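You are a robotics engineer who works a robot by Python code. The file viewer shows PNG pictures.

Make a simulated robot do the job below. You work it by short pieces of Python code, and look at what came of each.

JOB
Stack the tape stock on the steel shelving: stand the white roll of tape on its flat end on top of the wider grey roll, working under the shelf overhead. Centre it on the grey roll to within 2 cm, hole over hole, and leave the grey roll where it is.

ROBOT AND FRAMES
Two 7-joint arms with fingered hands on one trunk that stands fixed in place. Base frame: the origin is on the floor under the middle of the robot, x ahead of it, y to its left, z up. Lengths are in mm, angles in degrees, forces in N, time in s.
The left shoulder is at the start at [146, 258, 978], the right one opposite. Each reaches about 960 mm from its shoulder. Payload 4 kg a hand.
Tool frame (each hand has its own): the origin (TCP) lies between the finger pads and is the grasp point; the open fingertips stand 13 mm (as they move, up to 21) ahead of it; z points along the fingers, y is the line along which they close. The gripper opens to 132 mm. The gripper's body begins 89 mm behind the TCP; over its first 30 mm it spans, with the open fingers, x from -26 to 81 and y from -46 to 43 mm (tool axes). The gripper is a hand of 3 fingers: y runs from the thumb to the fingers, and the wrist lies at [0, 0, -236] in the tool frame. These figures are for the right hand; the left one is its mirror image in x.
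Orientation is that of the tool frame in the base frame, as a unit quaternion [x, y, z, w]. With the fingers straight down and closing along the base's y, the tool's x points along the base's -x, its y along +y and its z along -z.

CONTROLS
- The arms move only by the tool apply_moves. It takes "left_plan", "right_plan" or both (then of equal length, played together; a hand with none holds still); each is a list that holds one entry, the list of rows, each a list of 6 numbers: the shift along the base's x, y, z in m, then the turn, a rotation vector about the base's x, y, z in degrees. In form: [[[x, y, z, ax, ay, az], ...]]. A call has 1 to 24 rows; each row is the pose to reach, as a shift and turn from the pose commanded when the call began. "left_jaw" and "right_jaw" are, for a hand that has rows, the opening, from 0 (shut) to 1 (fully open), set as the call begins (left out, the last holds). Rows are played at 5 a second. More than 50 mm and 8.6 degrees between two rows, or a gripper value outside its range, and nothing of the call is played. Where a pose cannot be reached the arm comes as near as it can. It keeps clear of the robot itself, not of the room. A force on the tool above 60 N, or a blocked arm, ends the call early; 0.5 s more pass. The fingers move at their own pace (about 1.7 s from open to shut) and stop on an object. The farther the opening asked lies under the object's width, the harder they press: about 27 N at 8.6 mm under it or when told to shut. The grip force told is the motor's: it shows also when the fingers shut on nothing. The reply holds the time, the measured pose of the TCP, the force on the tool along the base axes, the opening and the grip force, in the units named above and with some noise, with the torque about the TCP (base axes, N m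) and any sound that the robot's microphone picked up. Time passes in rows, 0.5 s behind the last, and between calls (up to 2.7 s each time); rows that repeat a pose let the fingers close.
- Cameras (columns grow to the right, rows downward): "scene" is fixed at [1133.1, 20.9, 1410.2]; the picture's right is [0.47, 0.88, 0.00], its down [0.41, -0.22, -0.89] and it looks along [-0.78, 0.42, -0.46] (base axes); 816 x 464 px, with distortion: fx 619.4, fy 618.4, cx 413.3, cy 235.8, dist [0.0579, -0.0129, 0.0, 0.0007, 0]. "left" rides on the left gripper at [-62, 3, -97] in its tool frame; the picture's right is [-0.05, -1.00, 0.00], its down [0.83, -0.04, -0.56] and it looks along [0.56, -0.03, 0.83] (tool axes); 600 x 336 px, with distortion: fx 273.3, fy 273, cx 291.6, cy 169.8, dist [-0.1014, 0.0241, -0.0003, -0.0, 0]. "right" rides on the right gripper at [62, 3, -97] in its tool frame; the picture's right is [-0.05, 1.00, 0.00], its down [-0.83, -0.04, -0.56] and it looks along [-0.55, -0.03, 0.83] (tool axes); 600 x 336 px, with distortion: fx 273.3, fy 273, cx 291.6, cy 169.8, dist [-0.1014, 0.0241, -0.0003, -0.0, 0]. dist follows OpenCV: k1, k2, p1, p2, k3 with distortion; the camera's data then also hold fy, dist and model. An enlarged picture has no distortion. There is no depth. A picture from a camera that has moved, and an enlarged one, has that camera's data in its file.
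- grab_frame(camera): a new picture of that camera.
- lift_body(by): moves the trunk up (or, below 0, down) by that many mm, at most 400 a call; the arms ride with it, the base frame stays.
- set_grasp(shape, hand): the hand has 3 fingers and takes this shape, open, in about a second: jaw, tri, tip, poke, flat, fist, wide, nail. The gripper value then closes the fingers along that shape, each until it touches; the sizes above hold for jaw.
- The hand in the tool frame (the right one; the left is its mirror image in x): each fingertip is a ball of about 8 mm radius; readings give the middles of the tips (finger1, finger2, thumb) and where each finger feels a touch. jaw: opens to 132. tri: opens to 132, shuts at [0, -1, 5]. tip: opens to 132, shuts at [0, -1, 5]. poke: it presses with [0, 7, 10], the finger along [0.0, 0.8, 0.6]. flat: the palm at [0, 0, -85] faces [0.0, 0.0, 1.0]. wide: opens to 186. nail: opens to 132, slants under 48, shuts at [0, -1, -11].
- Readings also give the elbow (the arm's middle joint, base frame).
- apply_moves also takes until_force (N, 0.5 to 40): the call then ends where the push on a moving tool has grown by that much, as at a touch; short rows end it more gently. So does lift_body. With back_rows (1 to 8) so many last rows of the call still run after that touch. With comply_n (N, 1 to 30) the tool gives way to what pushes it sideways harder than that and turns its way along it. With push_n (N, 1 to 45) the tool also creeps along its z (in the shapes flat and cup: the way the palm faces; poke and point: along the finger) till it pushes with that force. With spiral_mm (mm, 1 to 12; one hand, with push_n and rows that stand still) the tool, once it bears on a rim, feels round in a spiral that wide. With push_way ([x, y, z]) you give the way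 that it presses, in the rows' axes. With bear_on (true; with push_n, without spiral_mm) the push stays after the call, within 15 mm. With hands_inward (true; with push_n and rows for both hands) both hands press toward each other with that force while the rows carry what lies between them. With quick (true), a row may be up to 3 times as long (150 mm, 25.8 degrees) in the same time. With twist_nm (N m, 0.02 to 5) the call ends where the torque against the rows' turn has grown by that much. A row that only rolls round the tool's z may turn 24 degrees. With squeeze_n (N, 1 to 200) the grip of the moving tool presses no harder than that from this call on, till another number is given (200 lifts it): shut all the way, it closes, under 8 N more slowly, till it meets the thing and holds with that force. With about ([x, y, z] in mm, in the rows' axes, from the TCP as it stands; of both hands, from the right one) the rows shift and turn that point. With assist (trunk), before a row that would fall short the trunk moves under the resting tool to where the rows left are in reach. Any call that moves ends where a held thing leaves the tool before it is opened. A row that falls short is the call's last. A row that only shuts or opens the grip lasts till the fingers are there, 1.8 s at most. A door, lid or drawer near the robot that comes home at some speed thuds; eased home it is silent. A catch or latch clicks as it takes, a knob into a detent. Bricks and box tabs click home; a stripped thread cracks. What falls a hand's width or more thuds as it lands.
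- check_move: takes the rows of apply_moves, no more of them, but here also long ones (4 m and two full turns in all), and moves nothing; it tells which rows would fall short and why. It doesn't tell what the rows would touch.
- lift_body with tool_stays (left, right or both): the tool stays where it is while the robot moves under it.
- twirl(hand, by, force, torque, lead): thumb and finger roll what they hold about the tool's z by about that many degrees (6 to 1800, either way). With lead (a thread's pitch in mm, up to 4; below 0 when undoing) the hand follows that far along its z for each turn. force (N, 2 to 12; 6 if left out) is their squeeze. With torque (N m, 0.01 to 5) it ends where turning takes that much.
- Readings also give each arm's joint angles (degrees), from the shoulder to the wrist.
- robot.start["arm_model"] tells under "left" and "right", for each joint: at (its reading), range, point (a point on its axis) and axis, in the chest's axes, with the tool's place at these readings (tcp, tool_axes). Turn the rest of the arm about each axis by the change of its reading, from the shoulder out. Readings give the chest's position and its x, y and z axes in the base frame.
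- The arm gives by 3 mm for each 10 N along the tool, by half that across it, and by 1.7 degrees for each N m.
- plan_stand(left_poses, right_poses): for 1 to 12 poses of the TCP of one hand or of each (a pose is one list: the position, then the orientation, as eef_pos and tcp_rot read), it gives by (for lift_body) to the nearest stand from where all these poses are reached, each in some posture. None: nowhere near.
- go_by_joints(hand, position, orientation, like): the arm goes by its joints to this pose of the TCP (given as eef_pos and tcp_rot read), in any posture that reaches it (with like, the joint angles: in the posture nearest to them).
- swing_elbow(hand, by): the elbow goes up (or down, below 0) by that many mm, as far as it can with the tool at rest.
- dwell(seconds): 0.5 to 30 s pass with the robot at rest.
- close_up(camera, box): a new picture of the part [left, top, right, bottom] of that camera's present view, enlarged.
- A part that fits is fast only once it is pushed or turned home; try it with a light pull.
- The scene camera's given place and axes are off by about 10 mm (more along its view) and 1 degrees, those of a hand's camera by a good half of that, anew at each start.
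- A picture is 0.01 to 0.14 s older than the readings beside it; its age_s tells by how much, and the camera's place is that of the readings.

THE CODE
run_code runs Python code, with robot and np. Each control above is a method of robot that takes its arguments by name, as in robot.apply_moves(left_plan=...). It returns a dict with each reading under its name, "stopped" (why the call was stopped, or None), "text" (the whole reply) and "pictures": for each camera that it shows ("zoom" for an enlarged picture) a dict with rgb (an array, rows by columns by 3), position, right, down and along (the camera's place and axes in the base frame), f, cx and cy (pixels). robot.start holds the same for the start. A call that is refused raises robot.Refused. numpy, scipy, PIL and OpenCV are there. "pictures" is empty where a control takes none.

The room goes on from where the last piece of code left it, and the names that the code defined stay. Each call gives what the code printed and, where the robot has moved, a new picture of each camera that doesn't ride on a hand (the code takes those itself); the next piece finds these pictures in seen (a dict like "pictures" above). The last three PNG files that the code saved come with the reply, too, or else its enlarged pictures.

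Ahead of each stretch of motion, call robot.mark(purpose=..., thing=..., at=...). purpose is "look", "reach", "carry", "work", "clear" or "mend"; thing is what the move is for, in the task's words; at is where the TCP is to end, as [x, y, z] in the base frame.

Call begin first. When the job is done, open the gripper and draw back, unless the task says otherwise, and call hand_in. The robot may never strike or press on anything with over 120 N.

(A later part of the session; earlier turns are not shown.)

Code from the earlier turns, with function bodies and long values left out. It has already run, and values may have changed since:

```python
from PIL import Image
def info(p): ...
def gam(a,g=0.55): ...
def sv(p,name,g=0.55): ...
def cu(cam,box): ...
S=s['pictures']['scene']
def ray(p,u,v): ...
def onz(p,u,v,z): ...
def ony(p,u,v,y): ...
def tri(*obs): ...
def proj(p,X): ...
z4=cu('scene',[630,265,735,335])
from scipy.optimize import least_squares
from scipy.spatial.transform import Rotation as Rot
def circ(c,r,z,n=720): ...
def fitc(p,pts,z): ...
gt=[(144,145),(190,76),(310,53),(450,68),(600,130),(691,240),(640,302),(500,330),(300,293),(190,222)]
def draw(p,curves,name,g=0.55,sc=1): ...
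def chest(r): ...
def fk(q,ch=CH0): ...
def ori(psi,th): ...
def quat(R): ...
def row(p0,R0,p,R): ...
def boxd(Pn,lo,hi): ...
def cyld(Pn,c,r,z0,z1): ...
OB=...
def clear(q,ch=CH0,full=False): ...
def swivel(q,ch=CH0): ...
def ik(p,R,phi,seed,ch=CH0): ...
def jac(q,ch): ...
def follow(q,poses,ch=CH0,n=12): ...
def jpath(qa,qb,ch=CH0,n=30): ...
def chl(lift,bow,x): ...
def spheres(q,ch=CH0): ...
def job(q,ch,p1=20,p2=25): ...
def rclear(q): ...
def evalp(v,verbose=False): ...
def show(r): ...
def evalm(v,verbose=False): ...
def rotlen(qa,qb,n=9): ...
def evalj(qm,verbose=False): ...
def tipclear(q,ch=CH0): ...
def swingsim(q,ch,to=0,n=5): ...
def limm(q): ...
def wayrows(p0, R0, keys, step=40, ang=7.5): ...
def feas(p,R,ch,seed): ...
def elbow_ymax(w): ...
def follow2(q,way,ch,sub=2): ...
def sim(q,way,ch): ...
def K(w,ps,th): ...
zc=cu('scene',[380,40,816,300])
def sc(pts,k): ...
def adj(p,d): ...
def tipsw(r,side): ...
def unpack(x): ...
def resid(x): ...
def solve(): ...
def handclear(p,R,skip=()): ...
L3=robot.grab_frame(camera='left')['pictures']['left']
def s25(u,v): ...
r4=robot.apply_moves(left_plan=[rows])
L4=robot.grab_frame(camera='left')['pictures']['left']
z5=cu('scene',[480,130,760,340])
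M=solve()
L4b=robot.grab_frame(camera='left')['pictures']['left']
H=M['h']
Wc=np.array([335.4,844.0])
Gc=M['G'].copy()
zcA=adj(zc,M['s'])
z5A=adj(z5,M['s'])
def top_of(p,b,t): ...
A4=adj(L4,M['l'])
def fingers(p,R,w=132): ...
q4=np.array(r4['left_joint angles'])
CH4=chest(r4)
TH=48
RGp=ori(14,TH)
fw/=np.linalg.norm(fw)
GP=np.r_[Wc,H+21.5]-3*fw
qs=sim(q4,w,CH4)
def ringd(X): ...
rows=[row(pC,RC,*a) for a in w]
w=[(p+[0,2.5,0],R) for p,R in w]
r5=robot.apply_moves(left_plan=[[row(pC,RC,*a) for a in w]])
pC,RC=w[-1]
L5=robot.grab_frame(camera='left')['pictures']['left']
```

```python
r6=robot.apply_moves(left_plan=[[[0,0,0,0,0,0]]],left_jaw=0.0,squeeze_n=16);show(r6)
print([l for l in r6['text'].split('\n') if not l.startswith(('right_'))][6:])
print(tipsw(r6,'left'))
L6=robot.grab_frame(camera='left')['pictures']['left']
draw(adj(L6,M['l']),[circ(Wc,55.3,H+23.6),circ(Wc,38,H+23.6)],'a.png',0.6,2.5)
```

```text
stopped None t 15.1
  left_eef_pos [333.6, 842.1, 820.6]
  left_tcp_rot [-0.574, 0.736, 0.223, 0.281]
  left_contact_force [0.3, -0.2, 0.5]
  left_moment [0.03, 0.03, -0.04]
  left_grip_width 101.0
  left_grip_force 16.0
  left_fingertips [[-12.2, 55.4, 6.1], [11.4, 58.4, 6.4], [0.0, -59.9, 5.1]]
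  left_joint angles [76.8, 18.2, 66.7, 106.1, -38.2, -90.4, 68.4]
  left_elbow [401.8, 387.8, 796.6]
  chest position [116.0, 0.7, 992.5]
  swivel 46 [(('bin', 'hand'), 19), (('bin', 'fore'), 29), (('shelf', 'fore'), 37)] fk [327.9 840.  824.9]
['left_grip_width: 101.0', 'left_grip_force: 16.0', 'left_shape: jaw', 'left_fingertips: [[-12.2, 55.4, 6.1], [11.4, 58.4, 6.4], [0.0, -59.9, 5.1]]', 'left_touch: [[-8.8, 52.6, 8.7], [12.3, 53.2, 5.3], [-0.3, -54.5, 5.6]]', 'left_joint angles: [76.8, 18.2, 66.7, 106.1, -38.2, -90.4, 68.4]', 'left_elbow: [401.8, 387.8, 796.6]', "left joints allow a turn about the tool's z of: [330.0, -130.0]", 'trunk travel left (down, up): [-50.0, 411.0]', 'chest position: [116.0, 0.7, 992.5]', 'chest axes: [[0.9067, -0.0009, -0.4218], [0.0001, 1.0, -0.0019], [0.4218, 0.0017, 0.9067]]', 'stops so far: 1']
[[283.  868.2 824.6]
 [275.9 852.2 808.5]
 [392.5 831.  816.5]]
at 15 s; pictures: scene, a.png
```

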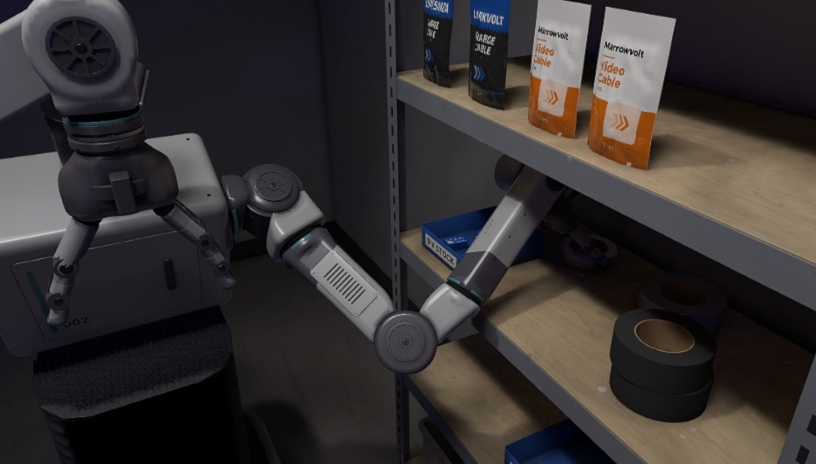

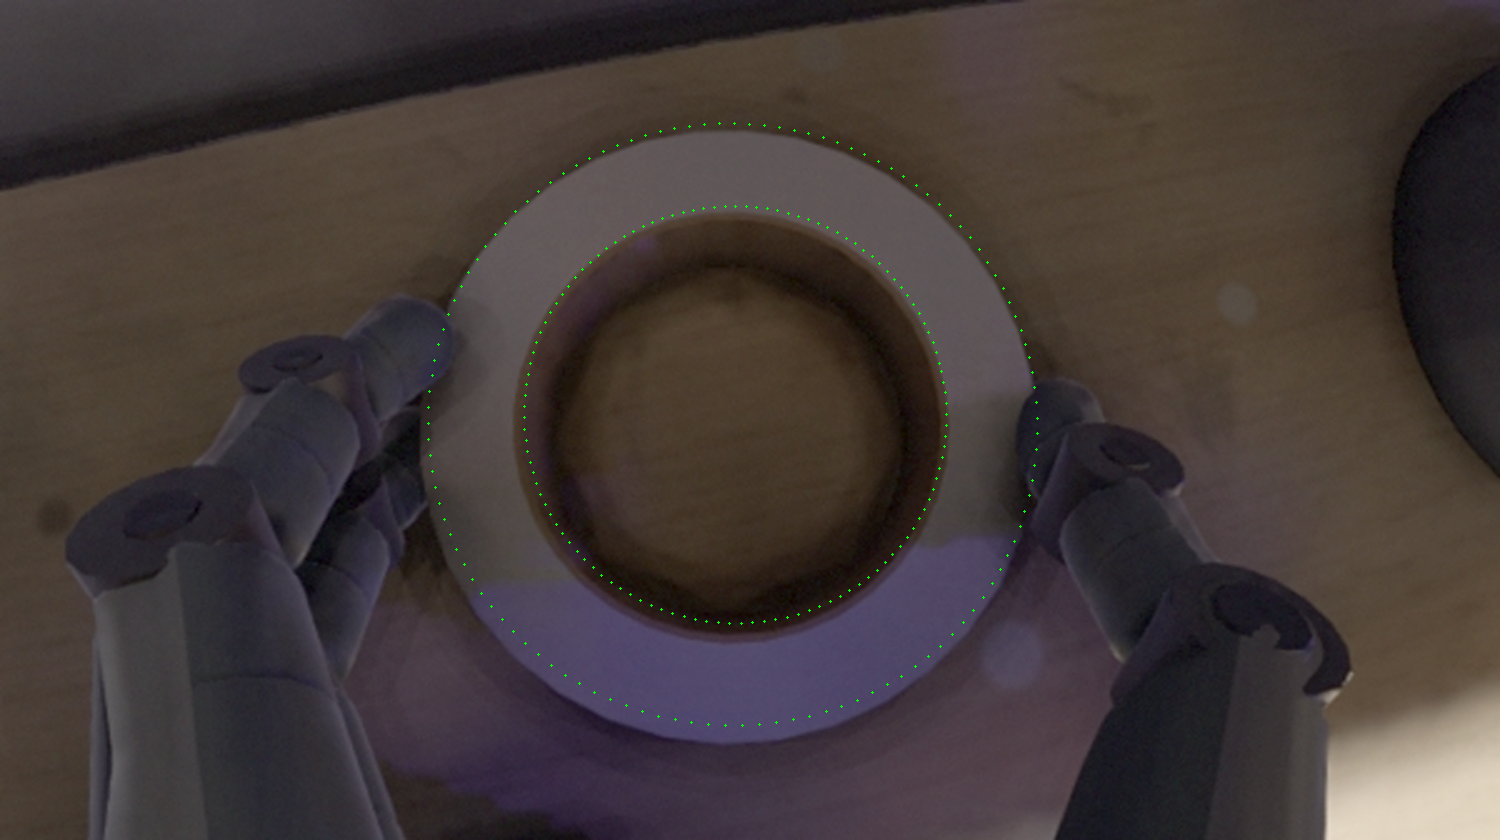

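```python
A6=adj(L6,M['l'])
def edgefit(p,pts,z): return fitc(p,sc(pts,2.5),z)
wt6=[(728,130),(850,155),(950,225),(1020,335),(1010,550),(930,668),(820,728),(728,743),(600,715),(500,636),(440,535),(480,252),(560,182),(640,143)]
print(edgefit(A6,wt6,H+23.6),edgefit(A6,wt6,H+26))
q6=np.array(r6['left_joint angles']);CH6=chest(r6)
p6=np.array(r6['left_eef_pos']);R6=Rot.from_quat(r6['left_tcp_rot']).as_matrix()
cw=edgefit(A6,wt6,H+26)[0]; inhand=R6.T@(np.r_[cw[:2],H]-p6);print('roll base centre in tool',inhand)
def wtop(q,ch):
    p,R,P,A=fk(q,ch);w=P[5]+[6,2,-4];a=A[5];c=np.sqrt(1-a[2]**2)
    return round(max(w[2]+k*a[2]+r*c for k,r in ((-34,38),(50,41),(104,34)))),round(np.degrees(np.arcsin(a[2])))
for pse in (-8,0,8):
    Rp=ori(pse,TH);PL=np.r_[Gc,H+48]-Rp@inhand
    Rc=ori(pse,44.5)
    w=wayrows(pC,RC,[(pC+[6,0,24],ori(13,47)),(np.array([410,839,878]),ori(8+pse*0.3,44.5)),(PL+[0,0,12],Rc)],step=35);qs=sim(q6,w,CH6)
    print(pse,PL)
    for a,x in zip(w,qs):
        B=a[0]+a[1]@inhand;X,rr=fingers(*a,w=101)
        print('  ',a[0].round(),'gap',round(np.hypot(*(B[:2]-Gc))-121),'dz',round(B[2]-H-48),'bin',round((OB['bin'](X)-rr).min()),'top',wtop(x,CH6),round(swivel(x,CH6)),[c for c in clear(x,CH6,True) if c[0][0]!='top'][:1])
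```

```text
(array([334.3, 842.1,  55.8]), np.float64(0.7969162161402679)) (array([334.1, 841.7,  54.7]), np.float64(0.7809748036532156))
roll base centre in tool [14.5 -0.7 15.7]
-8 [569.6 831.6 868.6]
   [343. 843. 849.] gap 106 dz -20 bin 32 top (1080, 13) 45 [(('bin', 'hand'), 44)]
   [364. 842. 864.] gap 85 dz -4 bin 41 top (1087, 10) 44 [(('bin', 'hand'), 53)]
   [391. 840. 875.] gap 58 dz 6 bin 54 top (1090, 5) 43 [(('beam', 'fore'), 52)]
   [417. 839. 878.] gap 32 dz 10 bin 70 top (1089, 1) 41 [(('beam', 'fore'), 50)]
   [441. 837. 879.] gap 8 dz 10 bin 88 top (1087, -3) 40 [(('beam', 'fore'), 49)]
   [466. 836. 880.] gap -17 dz 11 bin 109 top (1090, -7) 39 [(('beam', 'fore'), 48)]
   [491. 835. 880.] gap -42 dz 12 bin 132 top (1093, -12) 38 [(('beam', 'fore'), 46)]
   [517. 834. 880.] gap -68 dz 12 bin 156 top (1095, -16) 37 [(('beam', 'fore'), 45)]
   [543. 833. 881.] gap -94 dz 12 bin 181 top (1097, -20) 36 [(('beam', 'fore'), 44)]
   [570. 832. 881.] gap -120 dz 12 bin 207 top (1098, -24) 36 [(('beam', 'fore'), 43)]
0 [569.6 831.7 868.6]
   [344. 843. 849.] gap 105 dz -19 bin 33 top (1081, 13) 45 [(('bin', 'hand'), 44)]
   [368. 842. 866.] gap 81 dz -2 bin 43 top (1089, 10) 44 [(('bin', 'hand'), 55)]
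   [398. 840. 877.] gap 51 dz 8 bin 59 top (1091, 6) 43 [(('beam', 'fore'), 50)]
   [426. 838. 879.] gap 23 dz 10 bin 77 top (1090, 2) 41 [(('beam', 'fore'), 48)]
   [453. 836. 879.] gap -5 dz 11 bin 99 top (1087, -2) 40 [(('beam', 'fore'), 48)]
   [481. 834. 880.] gap -33 dz 11 bin 123 top (1090, -6) 39 [(('beam', 'fore'), 46)]
   [510. 833. 880.] gap -62 dz 12 bin 149 top (1092, -10) 38 [(('beam', 'fore'), 44)]
   [540. 832. 881.] gap -91 dz 12 bin 177 top (1094, -14) 38 [(('beam', 'fore'), 43)]
   [570. 832. 881.] gap -120 dz 12 bin 206 top (1096, -18) 37 [(('beam', 'fore'), 42)]
8 [569.7 831.8 868.6]
   [345. 843. 850.] gap 104 dz -18 bin 33 top (1082, 13) 45 [(('bin', 'hand'), 45)]
   [373. 842. 869.] gap 76 dz 0 bin 46 top (1091, 10) 44 [(('bin', 'hand'), 56)]
   [407. 839. 878.] gap 42 dz 9 bin 65 top (1093, 6) 43 [(('beam', 'fore'), 48)]
   [438. 837. 879.] gap 11 dz 10 bin 87 top (1091, 3) 42 [(('beam', 'fore'), 46)]
   [469. 835. 880.] gap -21 dz 11 bin 113 top (1089, 0) 41 [(('beam', 'fore'), 44)]
   [502. 833. 880.] gap -53 dz 12 bin 142 top (1089, -4) 40 [(('beam', 'fore'), 44)]
   [535. 832. 881.] gap -87 dz 12 bin 173 top (1091, -7) 39 [(('beam', 'wrist'), 43)]
   [570. 832. 881.] gap -120 dz 12 bin 206 top (1093, -11) 38 [(('beam', 'wrist'), 42)]
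at 15 s; pictures: none, as the robot has not moved
```

```python
Rp=ori(10,TH);PL=np.r_[Gc,H+48]-Rp@inhand
w=wayrows(pC,RC,[(pC+[4,0,24],ori(13.5,47)),(np.array([410,840,878]),ori(12,44.5)),(PL+[0,1,11.5],ori(10,44.5))],step=30)
rows=[row(pC,RC,*a) for a in w];c=robot.check_move(left_plan=[rows])['text'];print(c)
assert c.startswith('every')
robot.mark(purpose='carry',thing='white roll of tape',at=PL.tolist())
r7=robot.apply_moves(left_plan=[rows]);show(r7);pC,RC=w[-1];print(pC)
print([l for l in r7['text'].split('\n') if not l.startswith(('right_'))][6:])
L7=robot.grab_frame(camera='left')['pictures']['left']
draw(adj(L7,M['l']),[circ(Gc,66,H+48),circ(Gc,38,H+48)],'a.png',0.55,2.5)
z7=cu('scene',[600,220,780,340]);Image.fromarray(gam(z7['rgb'],0.45)).resize((1632,918),Image.LANCZOS).save('b.png')
```

```text
every row is in reach
left fingertips at the last pose, as now bent (base frame): [[516.0, 854.0, 885.0], [510.0, 838.0, 868.0], [628.0, 825.0, 877.0]]
stopped None t 17.4
  left_eef_pos [570.7, 833.4, 880.5]
  left_tcp_rot [-0.593, 0.706, 0.253, 0.293]
  left_contact_force [0.1, 0.3, -2.7]
  left_moment [0.01, -0.01, 0.0]
  left_grip_width 100.4
  left_grip_force 15.8
  left_fingertips [[-12.2, 55.4, 6.1], [11.4, 58.4, 6.4], [0.0, -59.9, 5.1]]
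  left_joint angles [86.4, 14.6, 46.3, 77.4, -54.0, -80.8, 102.7]
  left_elbow [439.5, 365.2, 843.7]
  chest position [117.9, 1.5, 993.6]
  swivel 39 [(('top', 'wrist'), 20), (('top', 'fore'), 43), (('beam', 'wrist'), 43)] fk [565.1 831.5 885.9]
[569.7 832.8 880.1]
['left_grip_force: 15.8', 'left_shape: jaw', 'left_fingertips: [[-12.2, 55.4, 6.1], [11.4, 58.4, 6.4], [0.0, -59.9, 5.1]]', 'left_touch: [[-9.1, 52.0, 8.2], [12.2, 53.0, 5.7], [-0.2, -54.7, 5.7]]', 'left_joint angles: [86.4, 14.6, 46.3, 77.4, -54.0, -80.8, 102.7]', 'left_elbow: [439.5, 365.2, 843.7]', "left joints allow a turn about the tool's z of: [340.0, -70.0]", 'trunk travel left (down, up): [-50.0, 411.0]', 'chest position: [117.9, 1.5, 993.6]', 'chest axes: [[0.9062, -0.0008, -0.4229], [-0.0001, 1.0, -0.0021], [0.4229, 0.002, 0.9062]]', 'stops so far: 1']
at 17 s; pictures: scene, a.png, b.png
```

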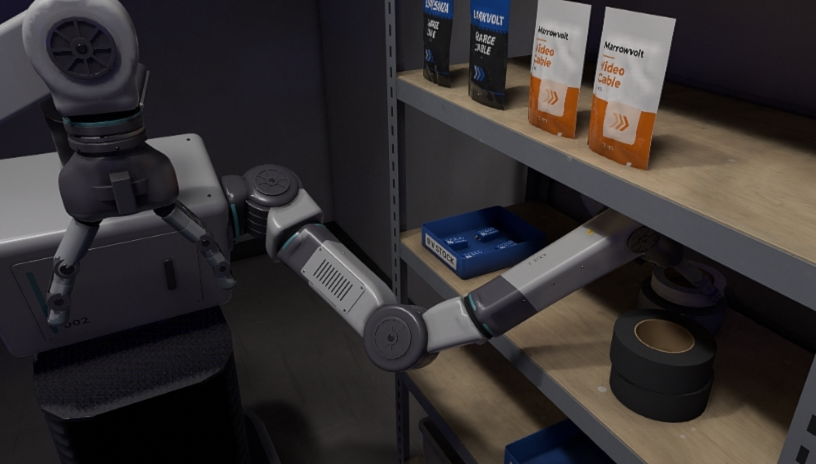

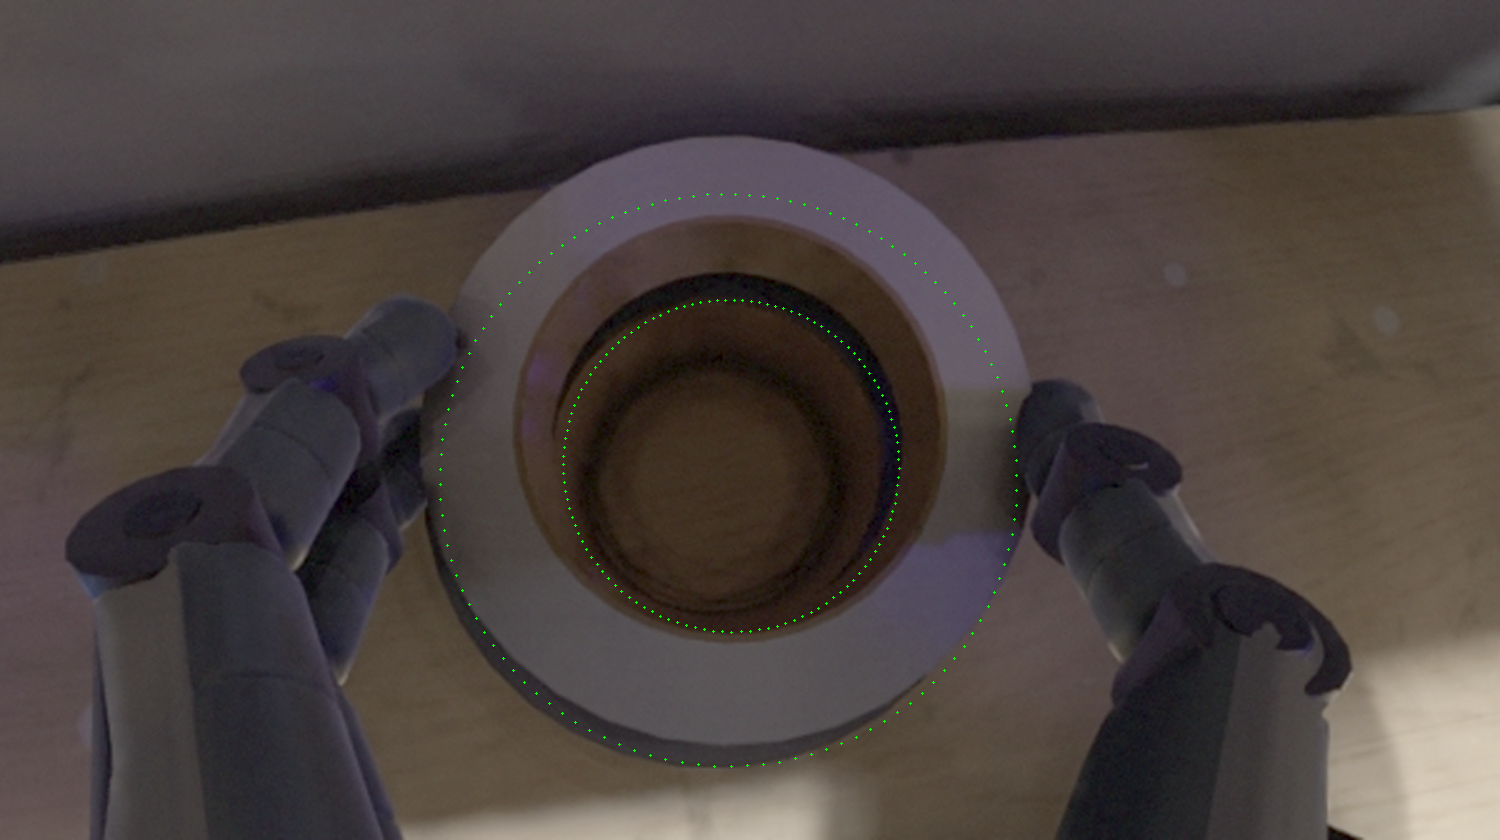

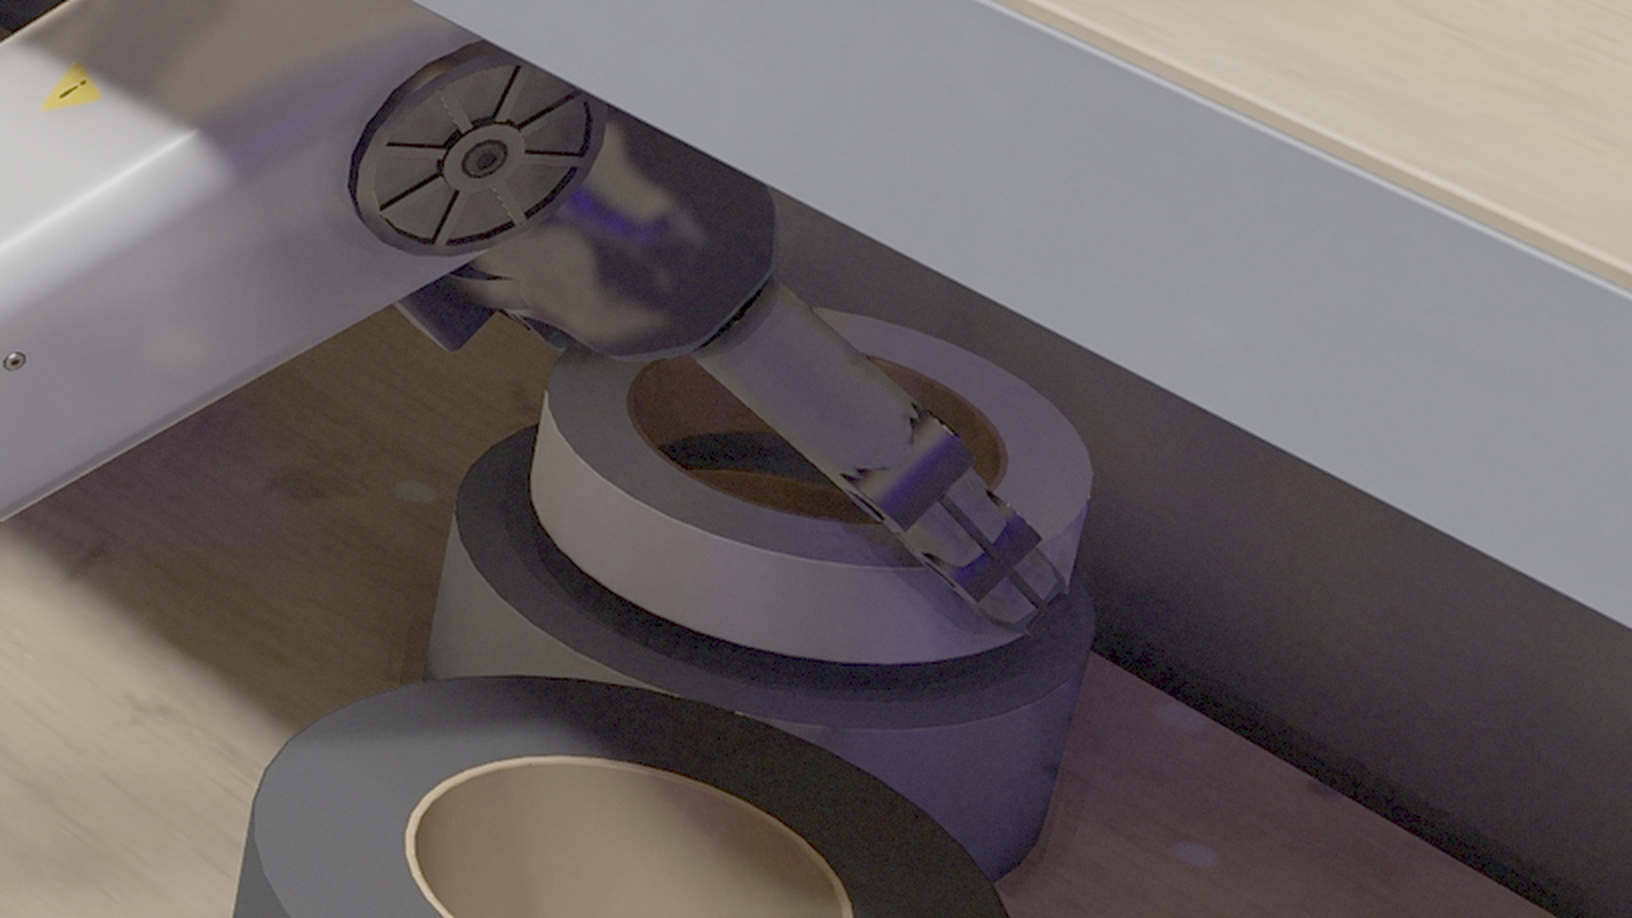

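```python
A7=adj(L7,M['l'])
go=[(424,505),(450,600),(530,700),(620,750),(720,768),(820,752),(900,705)];gi7=[(556,430),(620,335),(720,301),(820,332),(882,440)]
def cfix(p,sets):
    def f(c): return np.concatenate([np.hypot(*(np.array([onz(p,u,v,z)[:2] for u,v in sc(pts,k)])-c).T)-r for pts,k,z,r in sets])
    o=least_squares(f,Gc);return o.x,np.abs(o.fun).max()
G7,e=cfix(A7,[(go,2.5,H+50,66),(gi7,2.5,H+50,38.2)]);print('grey',G7,e)
assert np.linalg.norm(G7-Gc)<6
p7=np.array(r7['left_eef_pos']);err=p7-pC;print('tracking',err)
PL=np.r_[G7,H+48]-Rp@inhand-err*[1,1,0]
w=[(PL+[0,0,7],ori(10,46.5)),(PL+[0,0,3],Rp),(PL+[0,0,0.5],Rp),(PL+[0,0,-1.5],Rp),(PL+[0,0,-3],Rp)]
robot.mark(purpose='carry',thing='white roll of tape',at=PL.tolist())
r8=robot.apply_moves(left_plan=[[row(pC,RC,*a) for a in w]],until_force=3.5);show(r8)
print([l for l in r8['text'].split('\n') if not l.startswith(('right_'))][9:])
L8=robot.grab_frame(camera='left')['pictures']['left']
Image.fromarray(gam(L8['rgb'],0.55)).resize((1500,840),Image.LANCZOS).save('a.png')
z8=cu('scene',[600,220,780,340]);Image.fromarray(gam(z8['rgb'],0.45)).resize((1632,918),Image.LANCZOS).save('b.png')
```

```text
grey [567.6 831.4] 1.431768194385711
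tracking [1.  0.6 0.4]
stopped stopped in row 5 (left hand): the force on the tool changed by as much as was asked; the commanded pose now lies on the row's line, as far along as the tool got t 19.0
  left_eef_pos [565.6, 831.3, 870.5]
  left_tcp_rot [-0.6, 0.714, 0.234, 0.275]
  left_contact_force [0.2, -0.9, 0.5]
  left_moment [0.02, 0.01, -0.02]
  left_grip_width 99.7
  left_grip_force 16.0
  left_fingertips [[-12.2, 55.4, 6.1], [12.5, 57.7, 5.3], [-0.1, -60.6, 3.7]]
  left_joint angles [87.3, 15.1, 47.4, 76.6, -53.6, -83.0, 101.8]
  left_elbow [442.4, 371.1, 850.7]
  chest position [117.7, 1.2, 993.6]
  swivel 41 [(('top', 'wrist'), 20), (('top', 'fore'), 42), (('beam', 'fore'), 47)] fk [560.2 829.9 876.6]
['left_touch: [[-9.1, 50.8, 8.0], [12.0, 53.3, 5.4], [-0.5, -55.5, 4.0]]', 'left_joint angles: [87.3, 15.1, 47.4, 76.6, -53.6, -83.0, 101.8]', 'left_elbow: [442.4, 371.1, 850.7]', "left joints allow a turn about the tool's z of: [330.0, -70.0]", 'trunk travel left (down, up): [-50.0, 412.0]', 'chest position: [117.7, 1.2, 993.6]', 'chest axes: [[0.9062, -0.0008, -0.4227], [0.0001, 1.0, -0.0018], [0.4227, 0.0016, 0.9062]]', 'stops so far: 1', "stopped in row 5 (left hand): the force on the tool changed by as much as was asked; the commanded pose now lies on the row's line, as far along as the tool got"]
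at 19 s; pictures: scene, a.png, b.png
```

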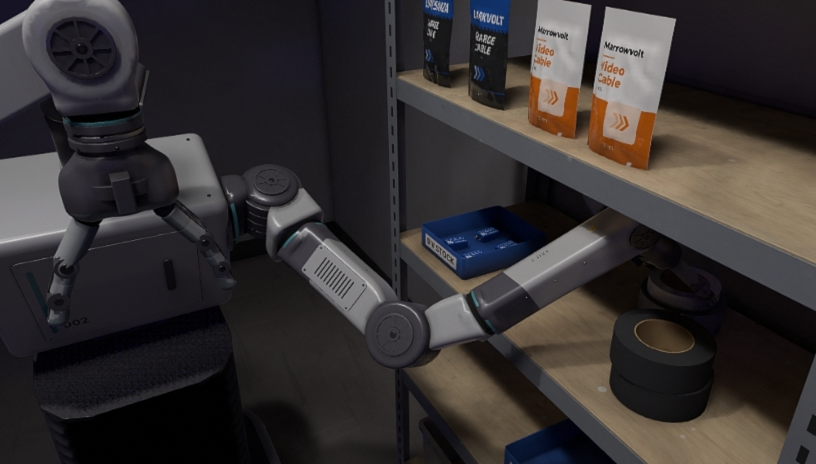

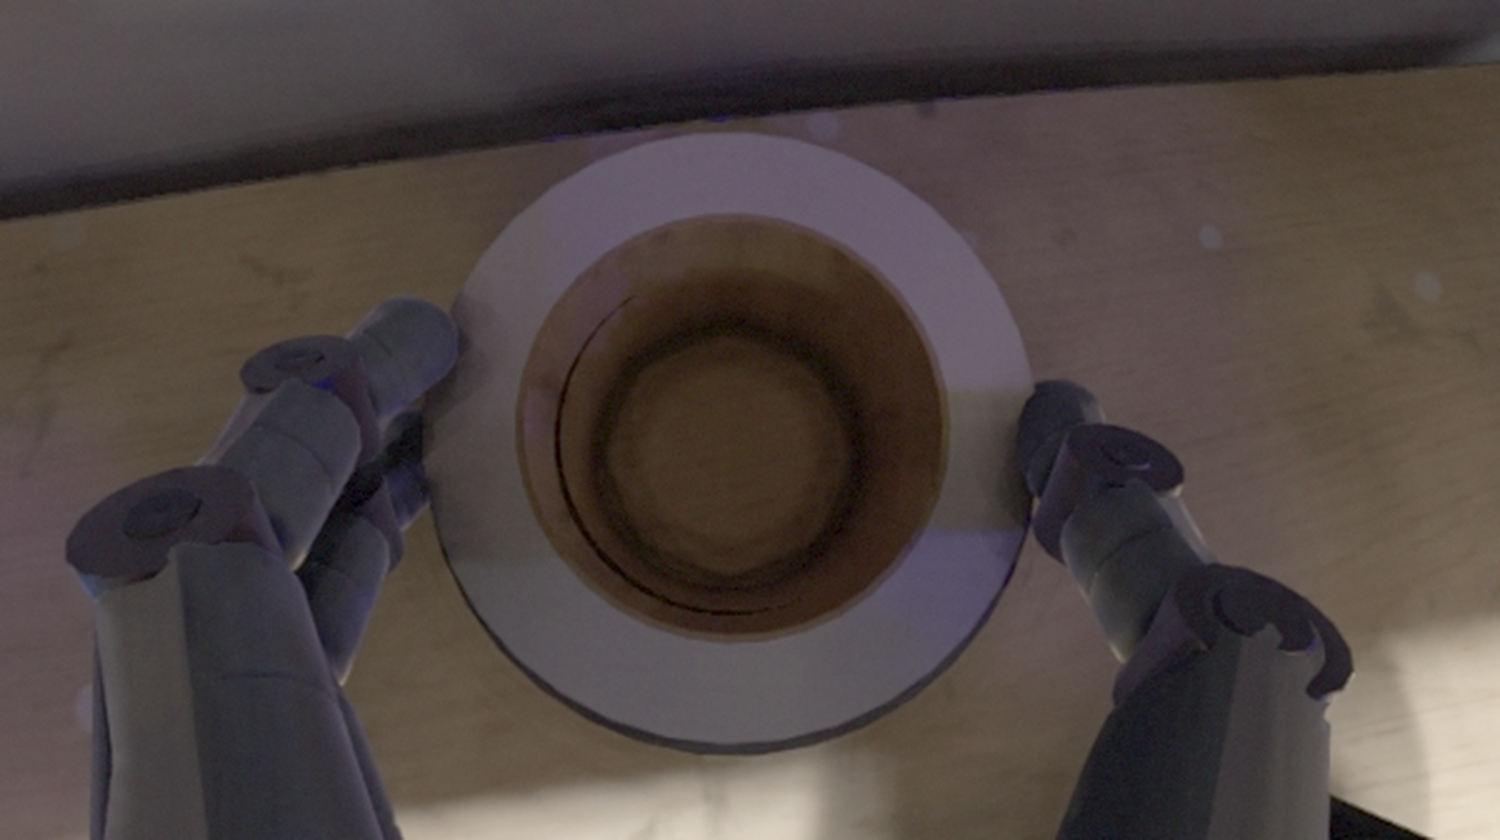

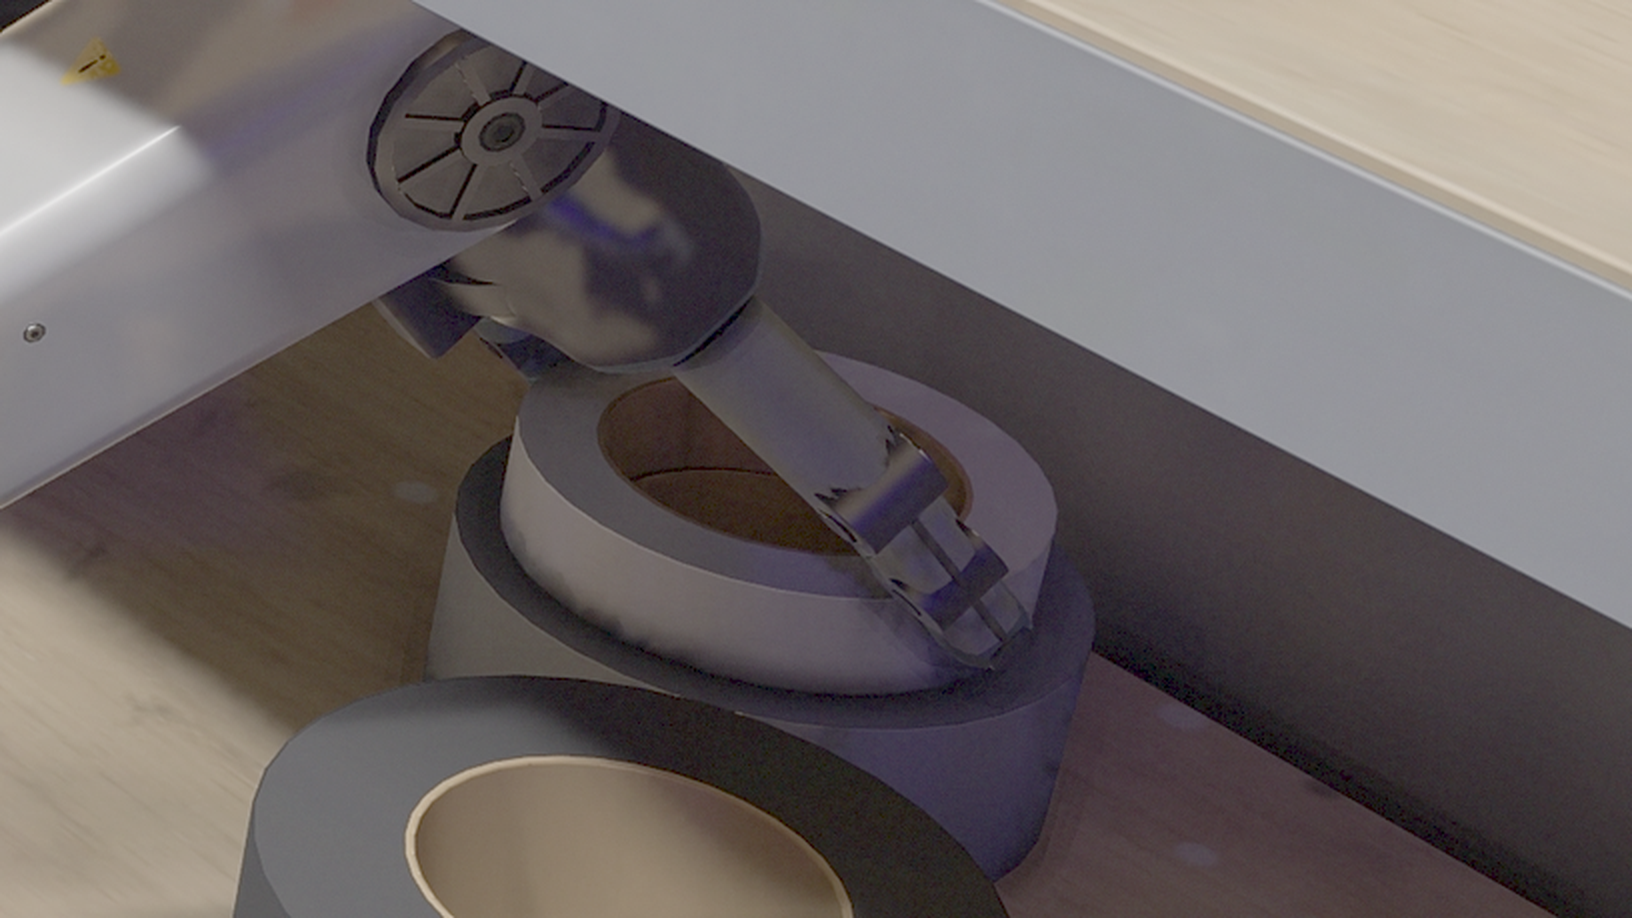

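```python
pC=np.array(r8['left_eef_pos']);RC=Rot.from_quat(r8['left_tcp_rot']).as_matrix();q8=np.array(r8['left_joint angles']);CH8=chest(r8)
OB['stack']=lambda X:np.minimum(cyld(X,G7,55.3,H+48,H+74),cyld(X,G7,66,H,H+50))
fw=RC[:,2]*[1,1,0];fw/=np.linalg.norm(fw)
END=np.array([490,505,905.])
w=wayrows(pC,RC,[(pC-42*fw+[0,0,12],ori(9,41)),([520,735,890],ori(0,33)),([480,630,895],ori(-10,28)),(END,ori(-15,25))],step=36)
qs=sim(q8,w,CH8)
for a,x in zip(w,qs):
    X,rr=fingers(*a);print(a[0].round(),'stack',round((OB['stack'](X)-rr).min()),'black',round((OB['black'](X)-rr).min()),'top',wtop(x,CH8),'wy',round((a[0]-236*a[1][:,2])[1]),round(swivel(x,CH8)),x.round(),[c for c in clear(x,CH8,True) if c[0][0] not in('top','stack')][:1])
rows=[row(pC,RC,*a) for a in w];print(robot.check_move(left_plan=[rows])['text'])
```

```text
[563. 808. 878.] stack 10 black 48 top (1087, -8) wy 640 39 [ 84.  11.  46.  83. -55. -82. 102.] [(('beam', 'wrist'), 27)]
[556. 784. 884.] stack 19 black 32 top (1082, -10) wy 606 37 [ 81.   7.  45.  90. -57. -81. 103.] [(('beam', 'wrist'), 16)]
[539. 762. 887.] stack 22 black 27 top (1075, -13) wy 572 35 [ 77.   4.  43.  96. -61. -80. 106.] [(('beam', 'wrist'), 17)]
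[521. 736. 890.] stack 33 black 28 top (1068, -17) wy 539 33 [ 73.   0.  41. 100. -66. -80. 111.] [(('beam', 'wrist'), 24)]
[507. 706. 891.] stack 55 black 29 top (1064, -21) wy 504 31 [ 70.  -3.  39. 105. -71. -81. 114.] [(('black', 'hand'), 35)]
[493. 673. 892.] stack 80 black 34 top (1061, -24) wy 469 30 [ 67.  -7.  36. 108. -76. -83. 118.] [(('black', 'hand'), 44)]
[482. 640. 894.] stack 109 black 44 top (1058, -27) wy 435 29 [ 65. -10.  33. 112. -81. -85. 121.] [(('black', 'hand'), 57)]
[476. 606. 897.] stack 140 black 55 top (1058, -29) wy 400 28 [ 62. -13.  30. 114. -86. -87. 123.] [(('beam', 'hand'), 71)]
[476. 572. 900.] stack 171 black 68 top (1058, -32) wy 366 27 [ 61. -16.  26. 115. -90. -89. 126.] [(('beam', 'hand'), 73)]
[481. 539. 903.] stack 202 black 82 top (1059, -35) wy 332 27 [ 59. -19.  22. 115. -95. -91. 129.] [(('beam', 'hand'), 88)]
[490. 505. 905.] stack 234 black 96 top (1059, -37) wy 298 27 [ 58. -21.  18. 113. -99. -94. 132.] [(('beam', 'hand'), 110)]
every row is in reach
left fingertips at the last pose, as now bent (base frame): [[432.0, 500.0, 912.0], [433.0, 490.0, 891.0], [547.0, 523.0, 902.0]]
at 19 s; pictures: scene
```

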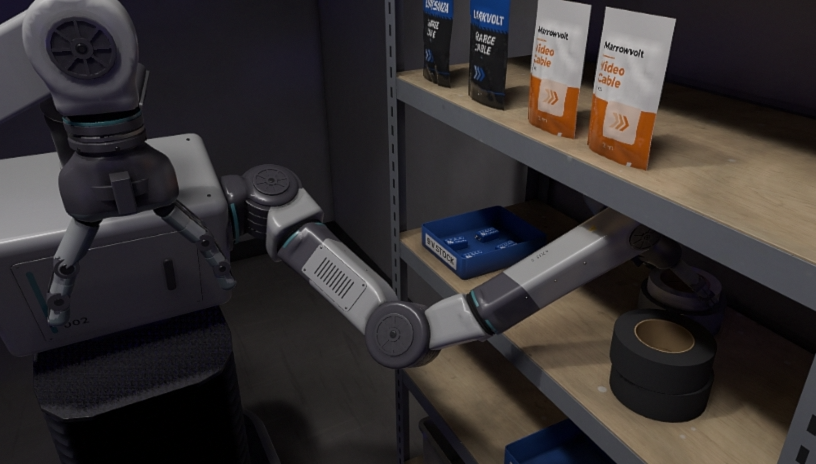

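```python
END=np.array([492,535,900.])
w=wayrows(pC,RC,[(pC-42*fw+[0,0,12],ori(9,38)),([517,735,890],ori(-2,30)),([480,635,894],ori(-14,26)),(END,ori(-22,24))],step=36)
qs=sim(q8,w,CH8)
print([(round((OB['stack'](fingers(*a)[0])-fingers(*a)[1]).min()),round((OB['black'](fingers(*a)[0])-fingers(*a)[1]).min()),wtop(x,CH8)[0],round(x[1])) for a,x in zip(w,qs)])
rows=[row(pC,RC,*a) for a in w];c=robot.check_move(left_plan=[rows])['text'];print(c)
assert c.startswith('every') and min((OB[k](fingers(*a)[0])-fingers(*a)[1]).min() for a in w for k in('stack','black'))>7
robot.mark(purpose='clear',thing='white roll of tape',at=END.tolist())
r9=robot.apply_moves(left_plan=[[[0,0,0,0,0,0]]],left_jaw=1.0);print(r9['left_grip_width'],r9['left_contact_force'],r9['stopped'],r9['left_eef_pos'])
if r9['left_grip_width']>128 and r9['stopped'] is None:
    r10=robot.apply_moves(left_plan=[rows]);show(r10)
    print([l for l in r10['text'].split('\n') if not l.startswith(('left_','right_'))])
z9=cu('scene',[600,220,780,340]);Image.fromarray(gam(z9['rgb'],0.45)).resize((1632,918),Image.LANCZOS).save('b.png')
```

```text
[(8, 50, 1082, 11), (18, 34, 1074, 7), (20, 27, 1066, 3), (28, 30, 1060, 0), (50, 31, 1056, -3), (75, 36, 1053, -7), (104, 45, 1051, -10), (134, 54, 1051, -13), (165, 62, 1050, -15), (195, 71, 1050, -17)]
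every row is in reach
left fingertips at the last pose, as now bent (base frame): [[435.0, 523.0, 908.0], [437.0, 513.0, 886.0], [547.0, 560.0, 898.0]]
131.5 [-0.2, 0.3, 0.0] None [565.2, 831.6, 870.9]
stopped None t 23.0
  left_eef_pos [488.9, 531.3, 901.3]
  left_tcp_rot [0.694, -0.47, -0.451, -0.306]
  left_contact_force [0.1, 0.4, 0.6]
  left_moment [-0.01, -0.02, -0.01]
  left_grip_width 131.7
  left_grip_force 0.1
  left_fingertips [[-12.2, 74.4, 6.2], [11.8, 74.2, 5.2], [-0.1, -74.5, 4.1]]
  left_joint angles [59.8, -15.1, 21.2, 107.8, -97.7, -97.6, 136.7]
  left_elbow [361.2, 181.5, 724.3]
  chest position [115.8, 1.1, 992.2]
  swivel 23 [(('black', 'hand'), 95), (('beam', 'hand'), 97), (('shelf', 'hand'), 103)] fk [482.4 531.7 904.2]
['time: 23.0', "left joints allow a turn about the tool's z of: [130.0, -30.0]", 'trunk travel left (down, up): [-50.0, 412.0]', 'chest position: [115.8, 1.1, 992.2]', 'chest axes: [[0.9066, -0.0002, -0.4219], [-0.0001, 1.0, -0.0008], [0.4219, 0.0007, 0.9066]]', 'stops so far: 1']
at 23 s; pictures: scene, b.png
```

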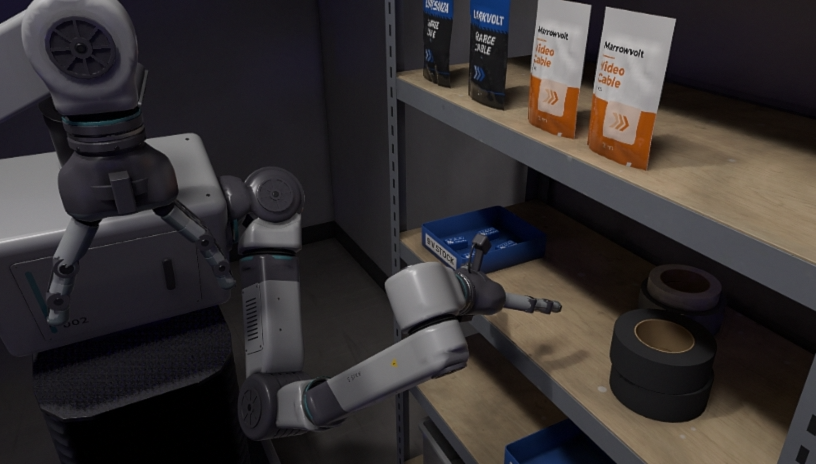

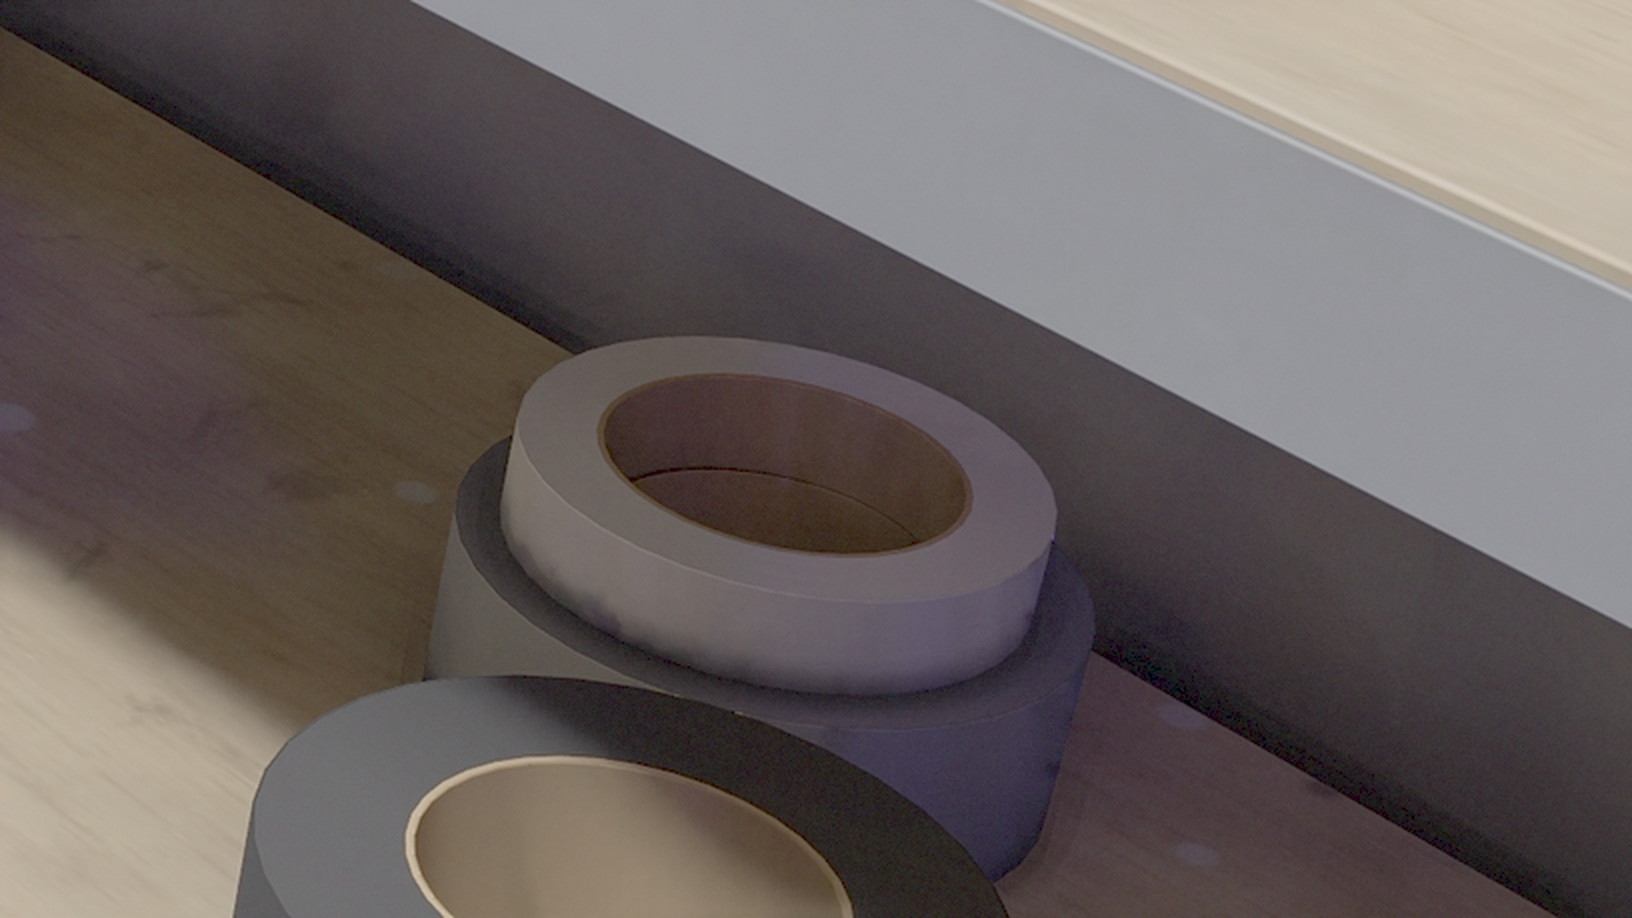

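```python
A9=adj(z9,M['s'])
wt9=sc([(517,425),(560,363),(690,336),(830,353),(980,417),(1056,510),(1010,577),(870,602),(700,572),(580,510)],2)
gt9=sc([(456,505),(480,460),(520,610),(640,680),(860,729),(1020,704),(1094,620),(1075,565)],2)
a=fitc(A9,wt9,H+48+23.6);b=fitc(A9,gt9,H+48);g0=fitc(adj(z4,M['s']),gt,H+48)
print('white',a,'grey',b,'grey at start',g0,'offset',np.linalg.norm(a[0][:2]-b[0][:2]),'grey moved',np.linalg.norm(g0[0][:2]-b[0][:2]))
S9=robot.grab_frame(camera='scene')['pictures']['scene']
Image.fromarray(gam(np.hstack([S['rgb'][:,390:],S9['rgb'][:,390:]]),0.55)).resize((1704,928),Image.LANCZOS).save('a.png')
```

```text
white (array([568.6, 831.4,  55. ]), np.float64(0.8805110806029859)) grey (array([570.5, 831.6,  65.4]), np.float64(0.7012394409469636)) grey at start (array([569.9, 831.1,  65.7]), np.float64(1.6183024967326958)) offset 1.9250325794685232 grey moved 0.7563287613808666
at 23 s; pictures: a.png
```

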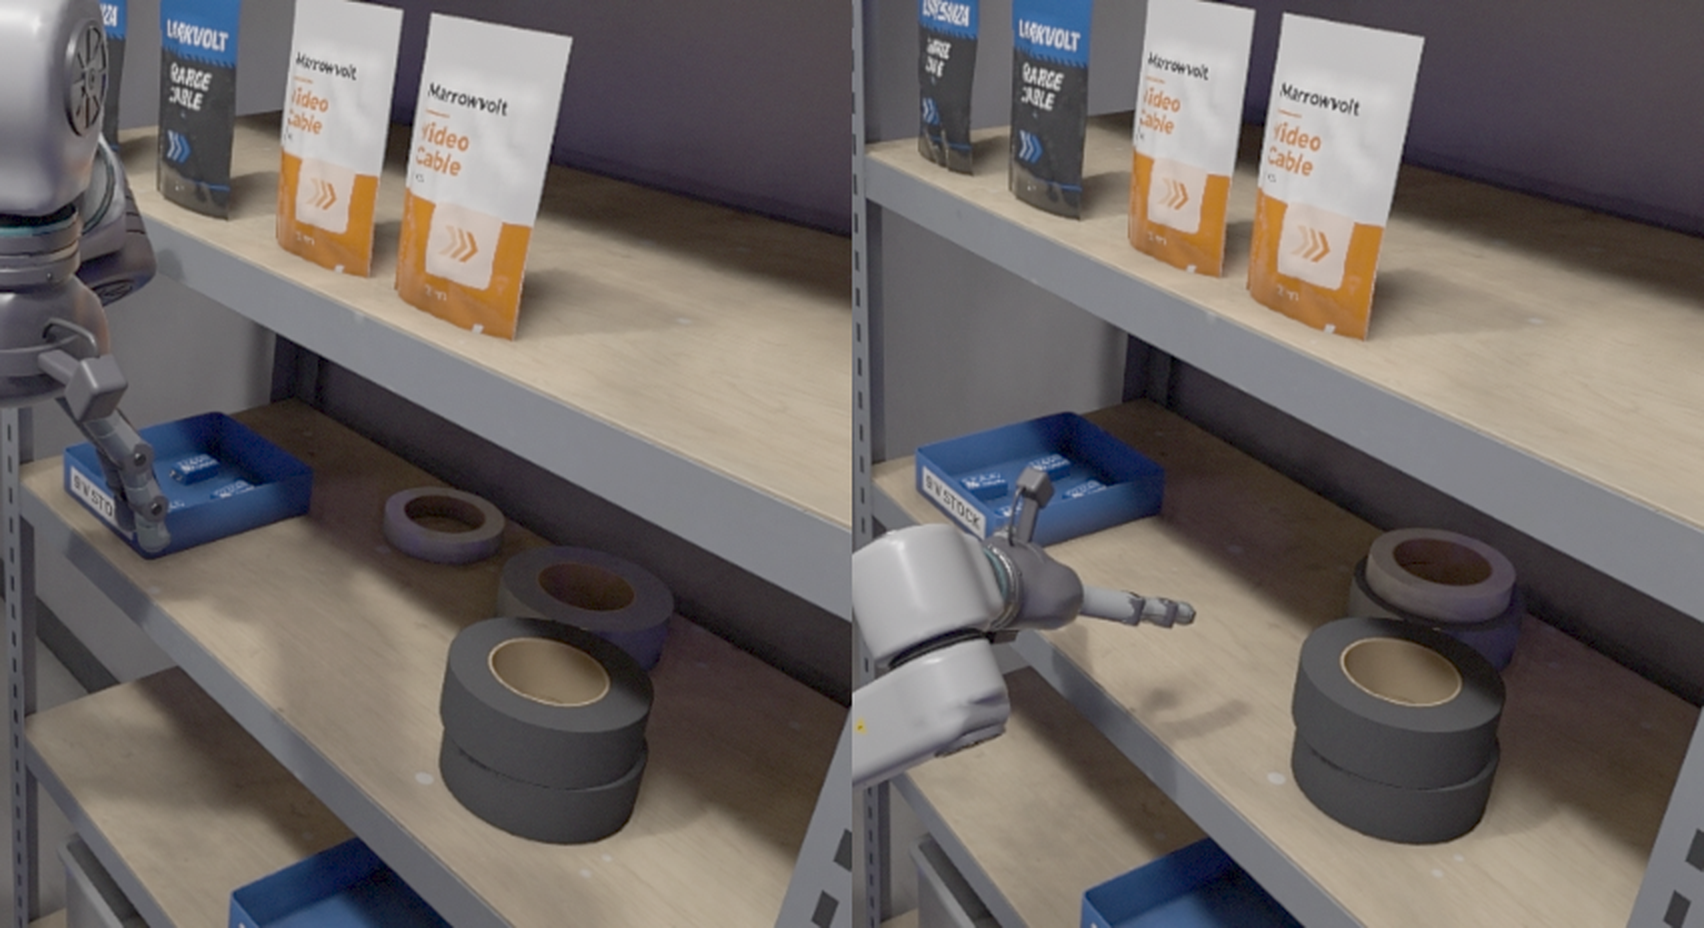

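Request:
hand_in()

```text
Handed in.
```

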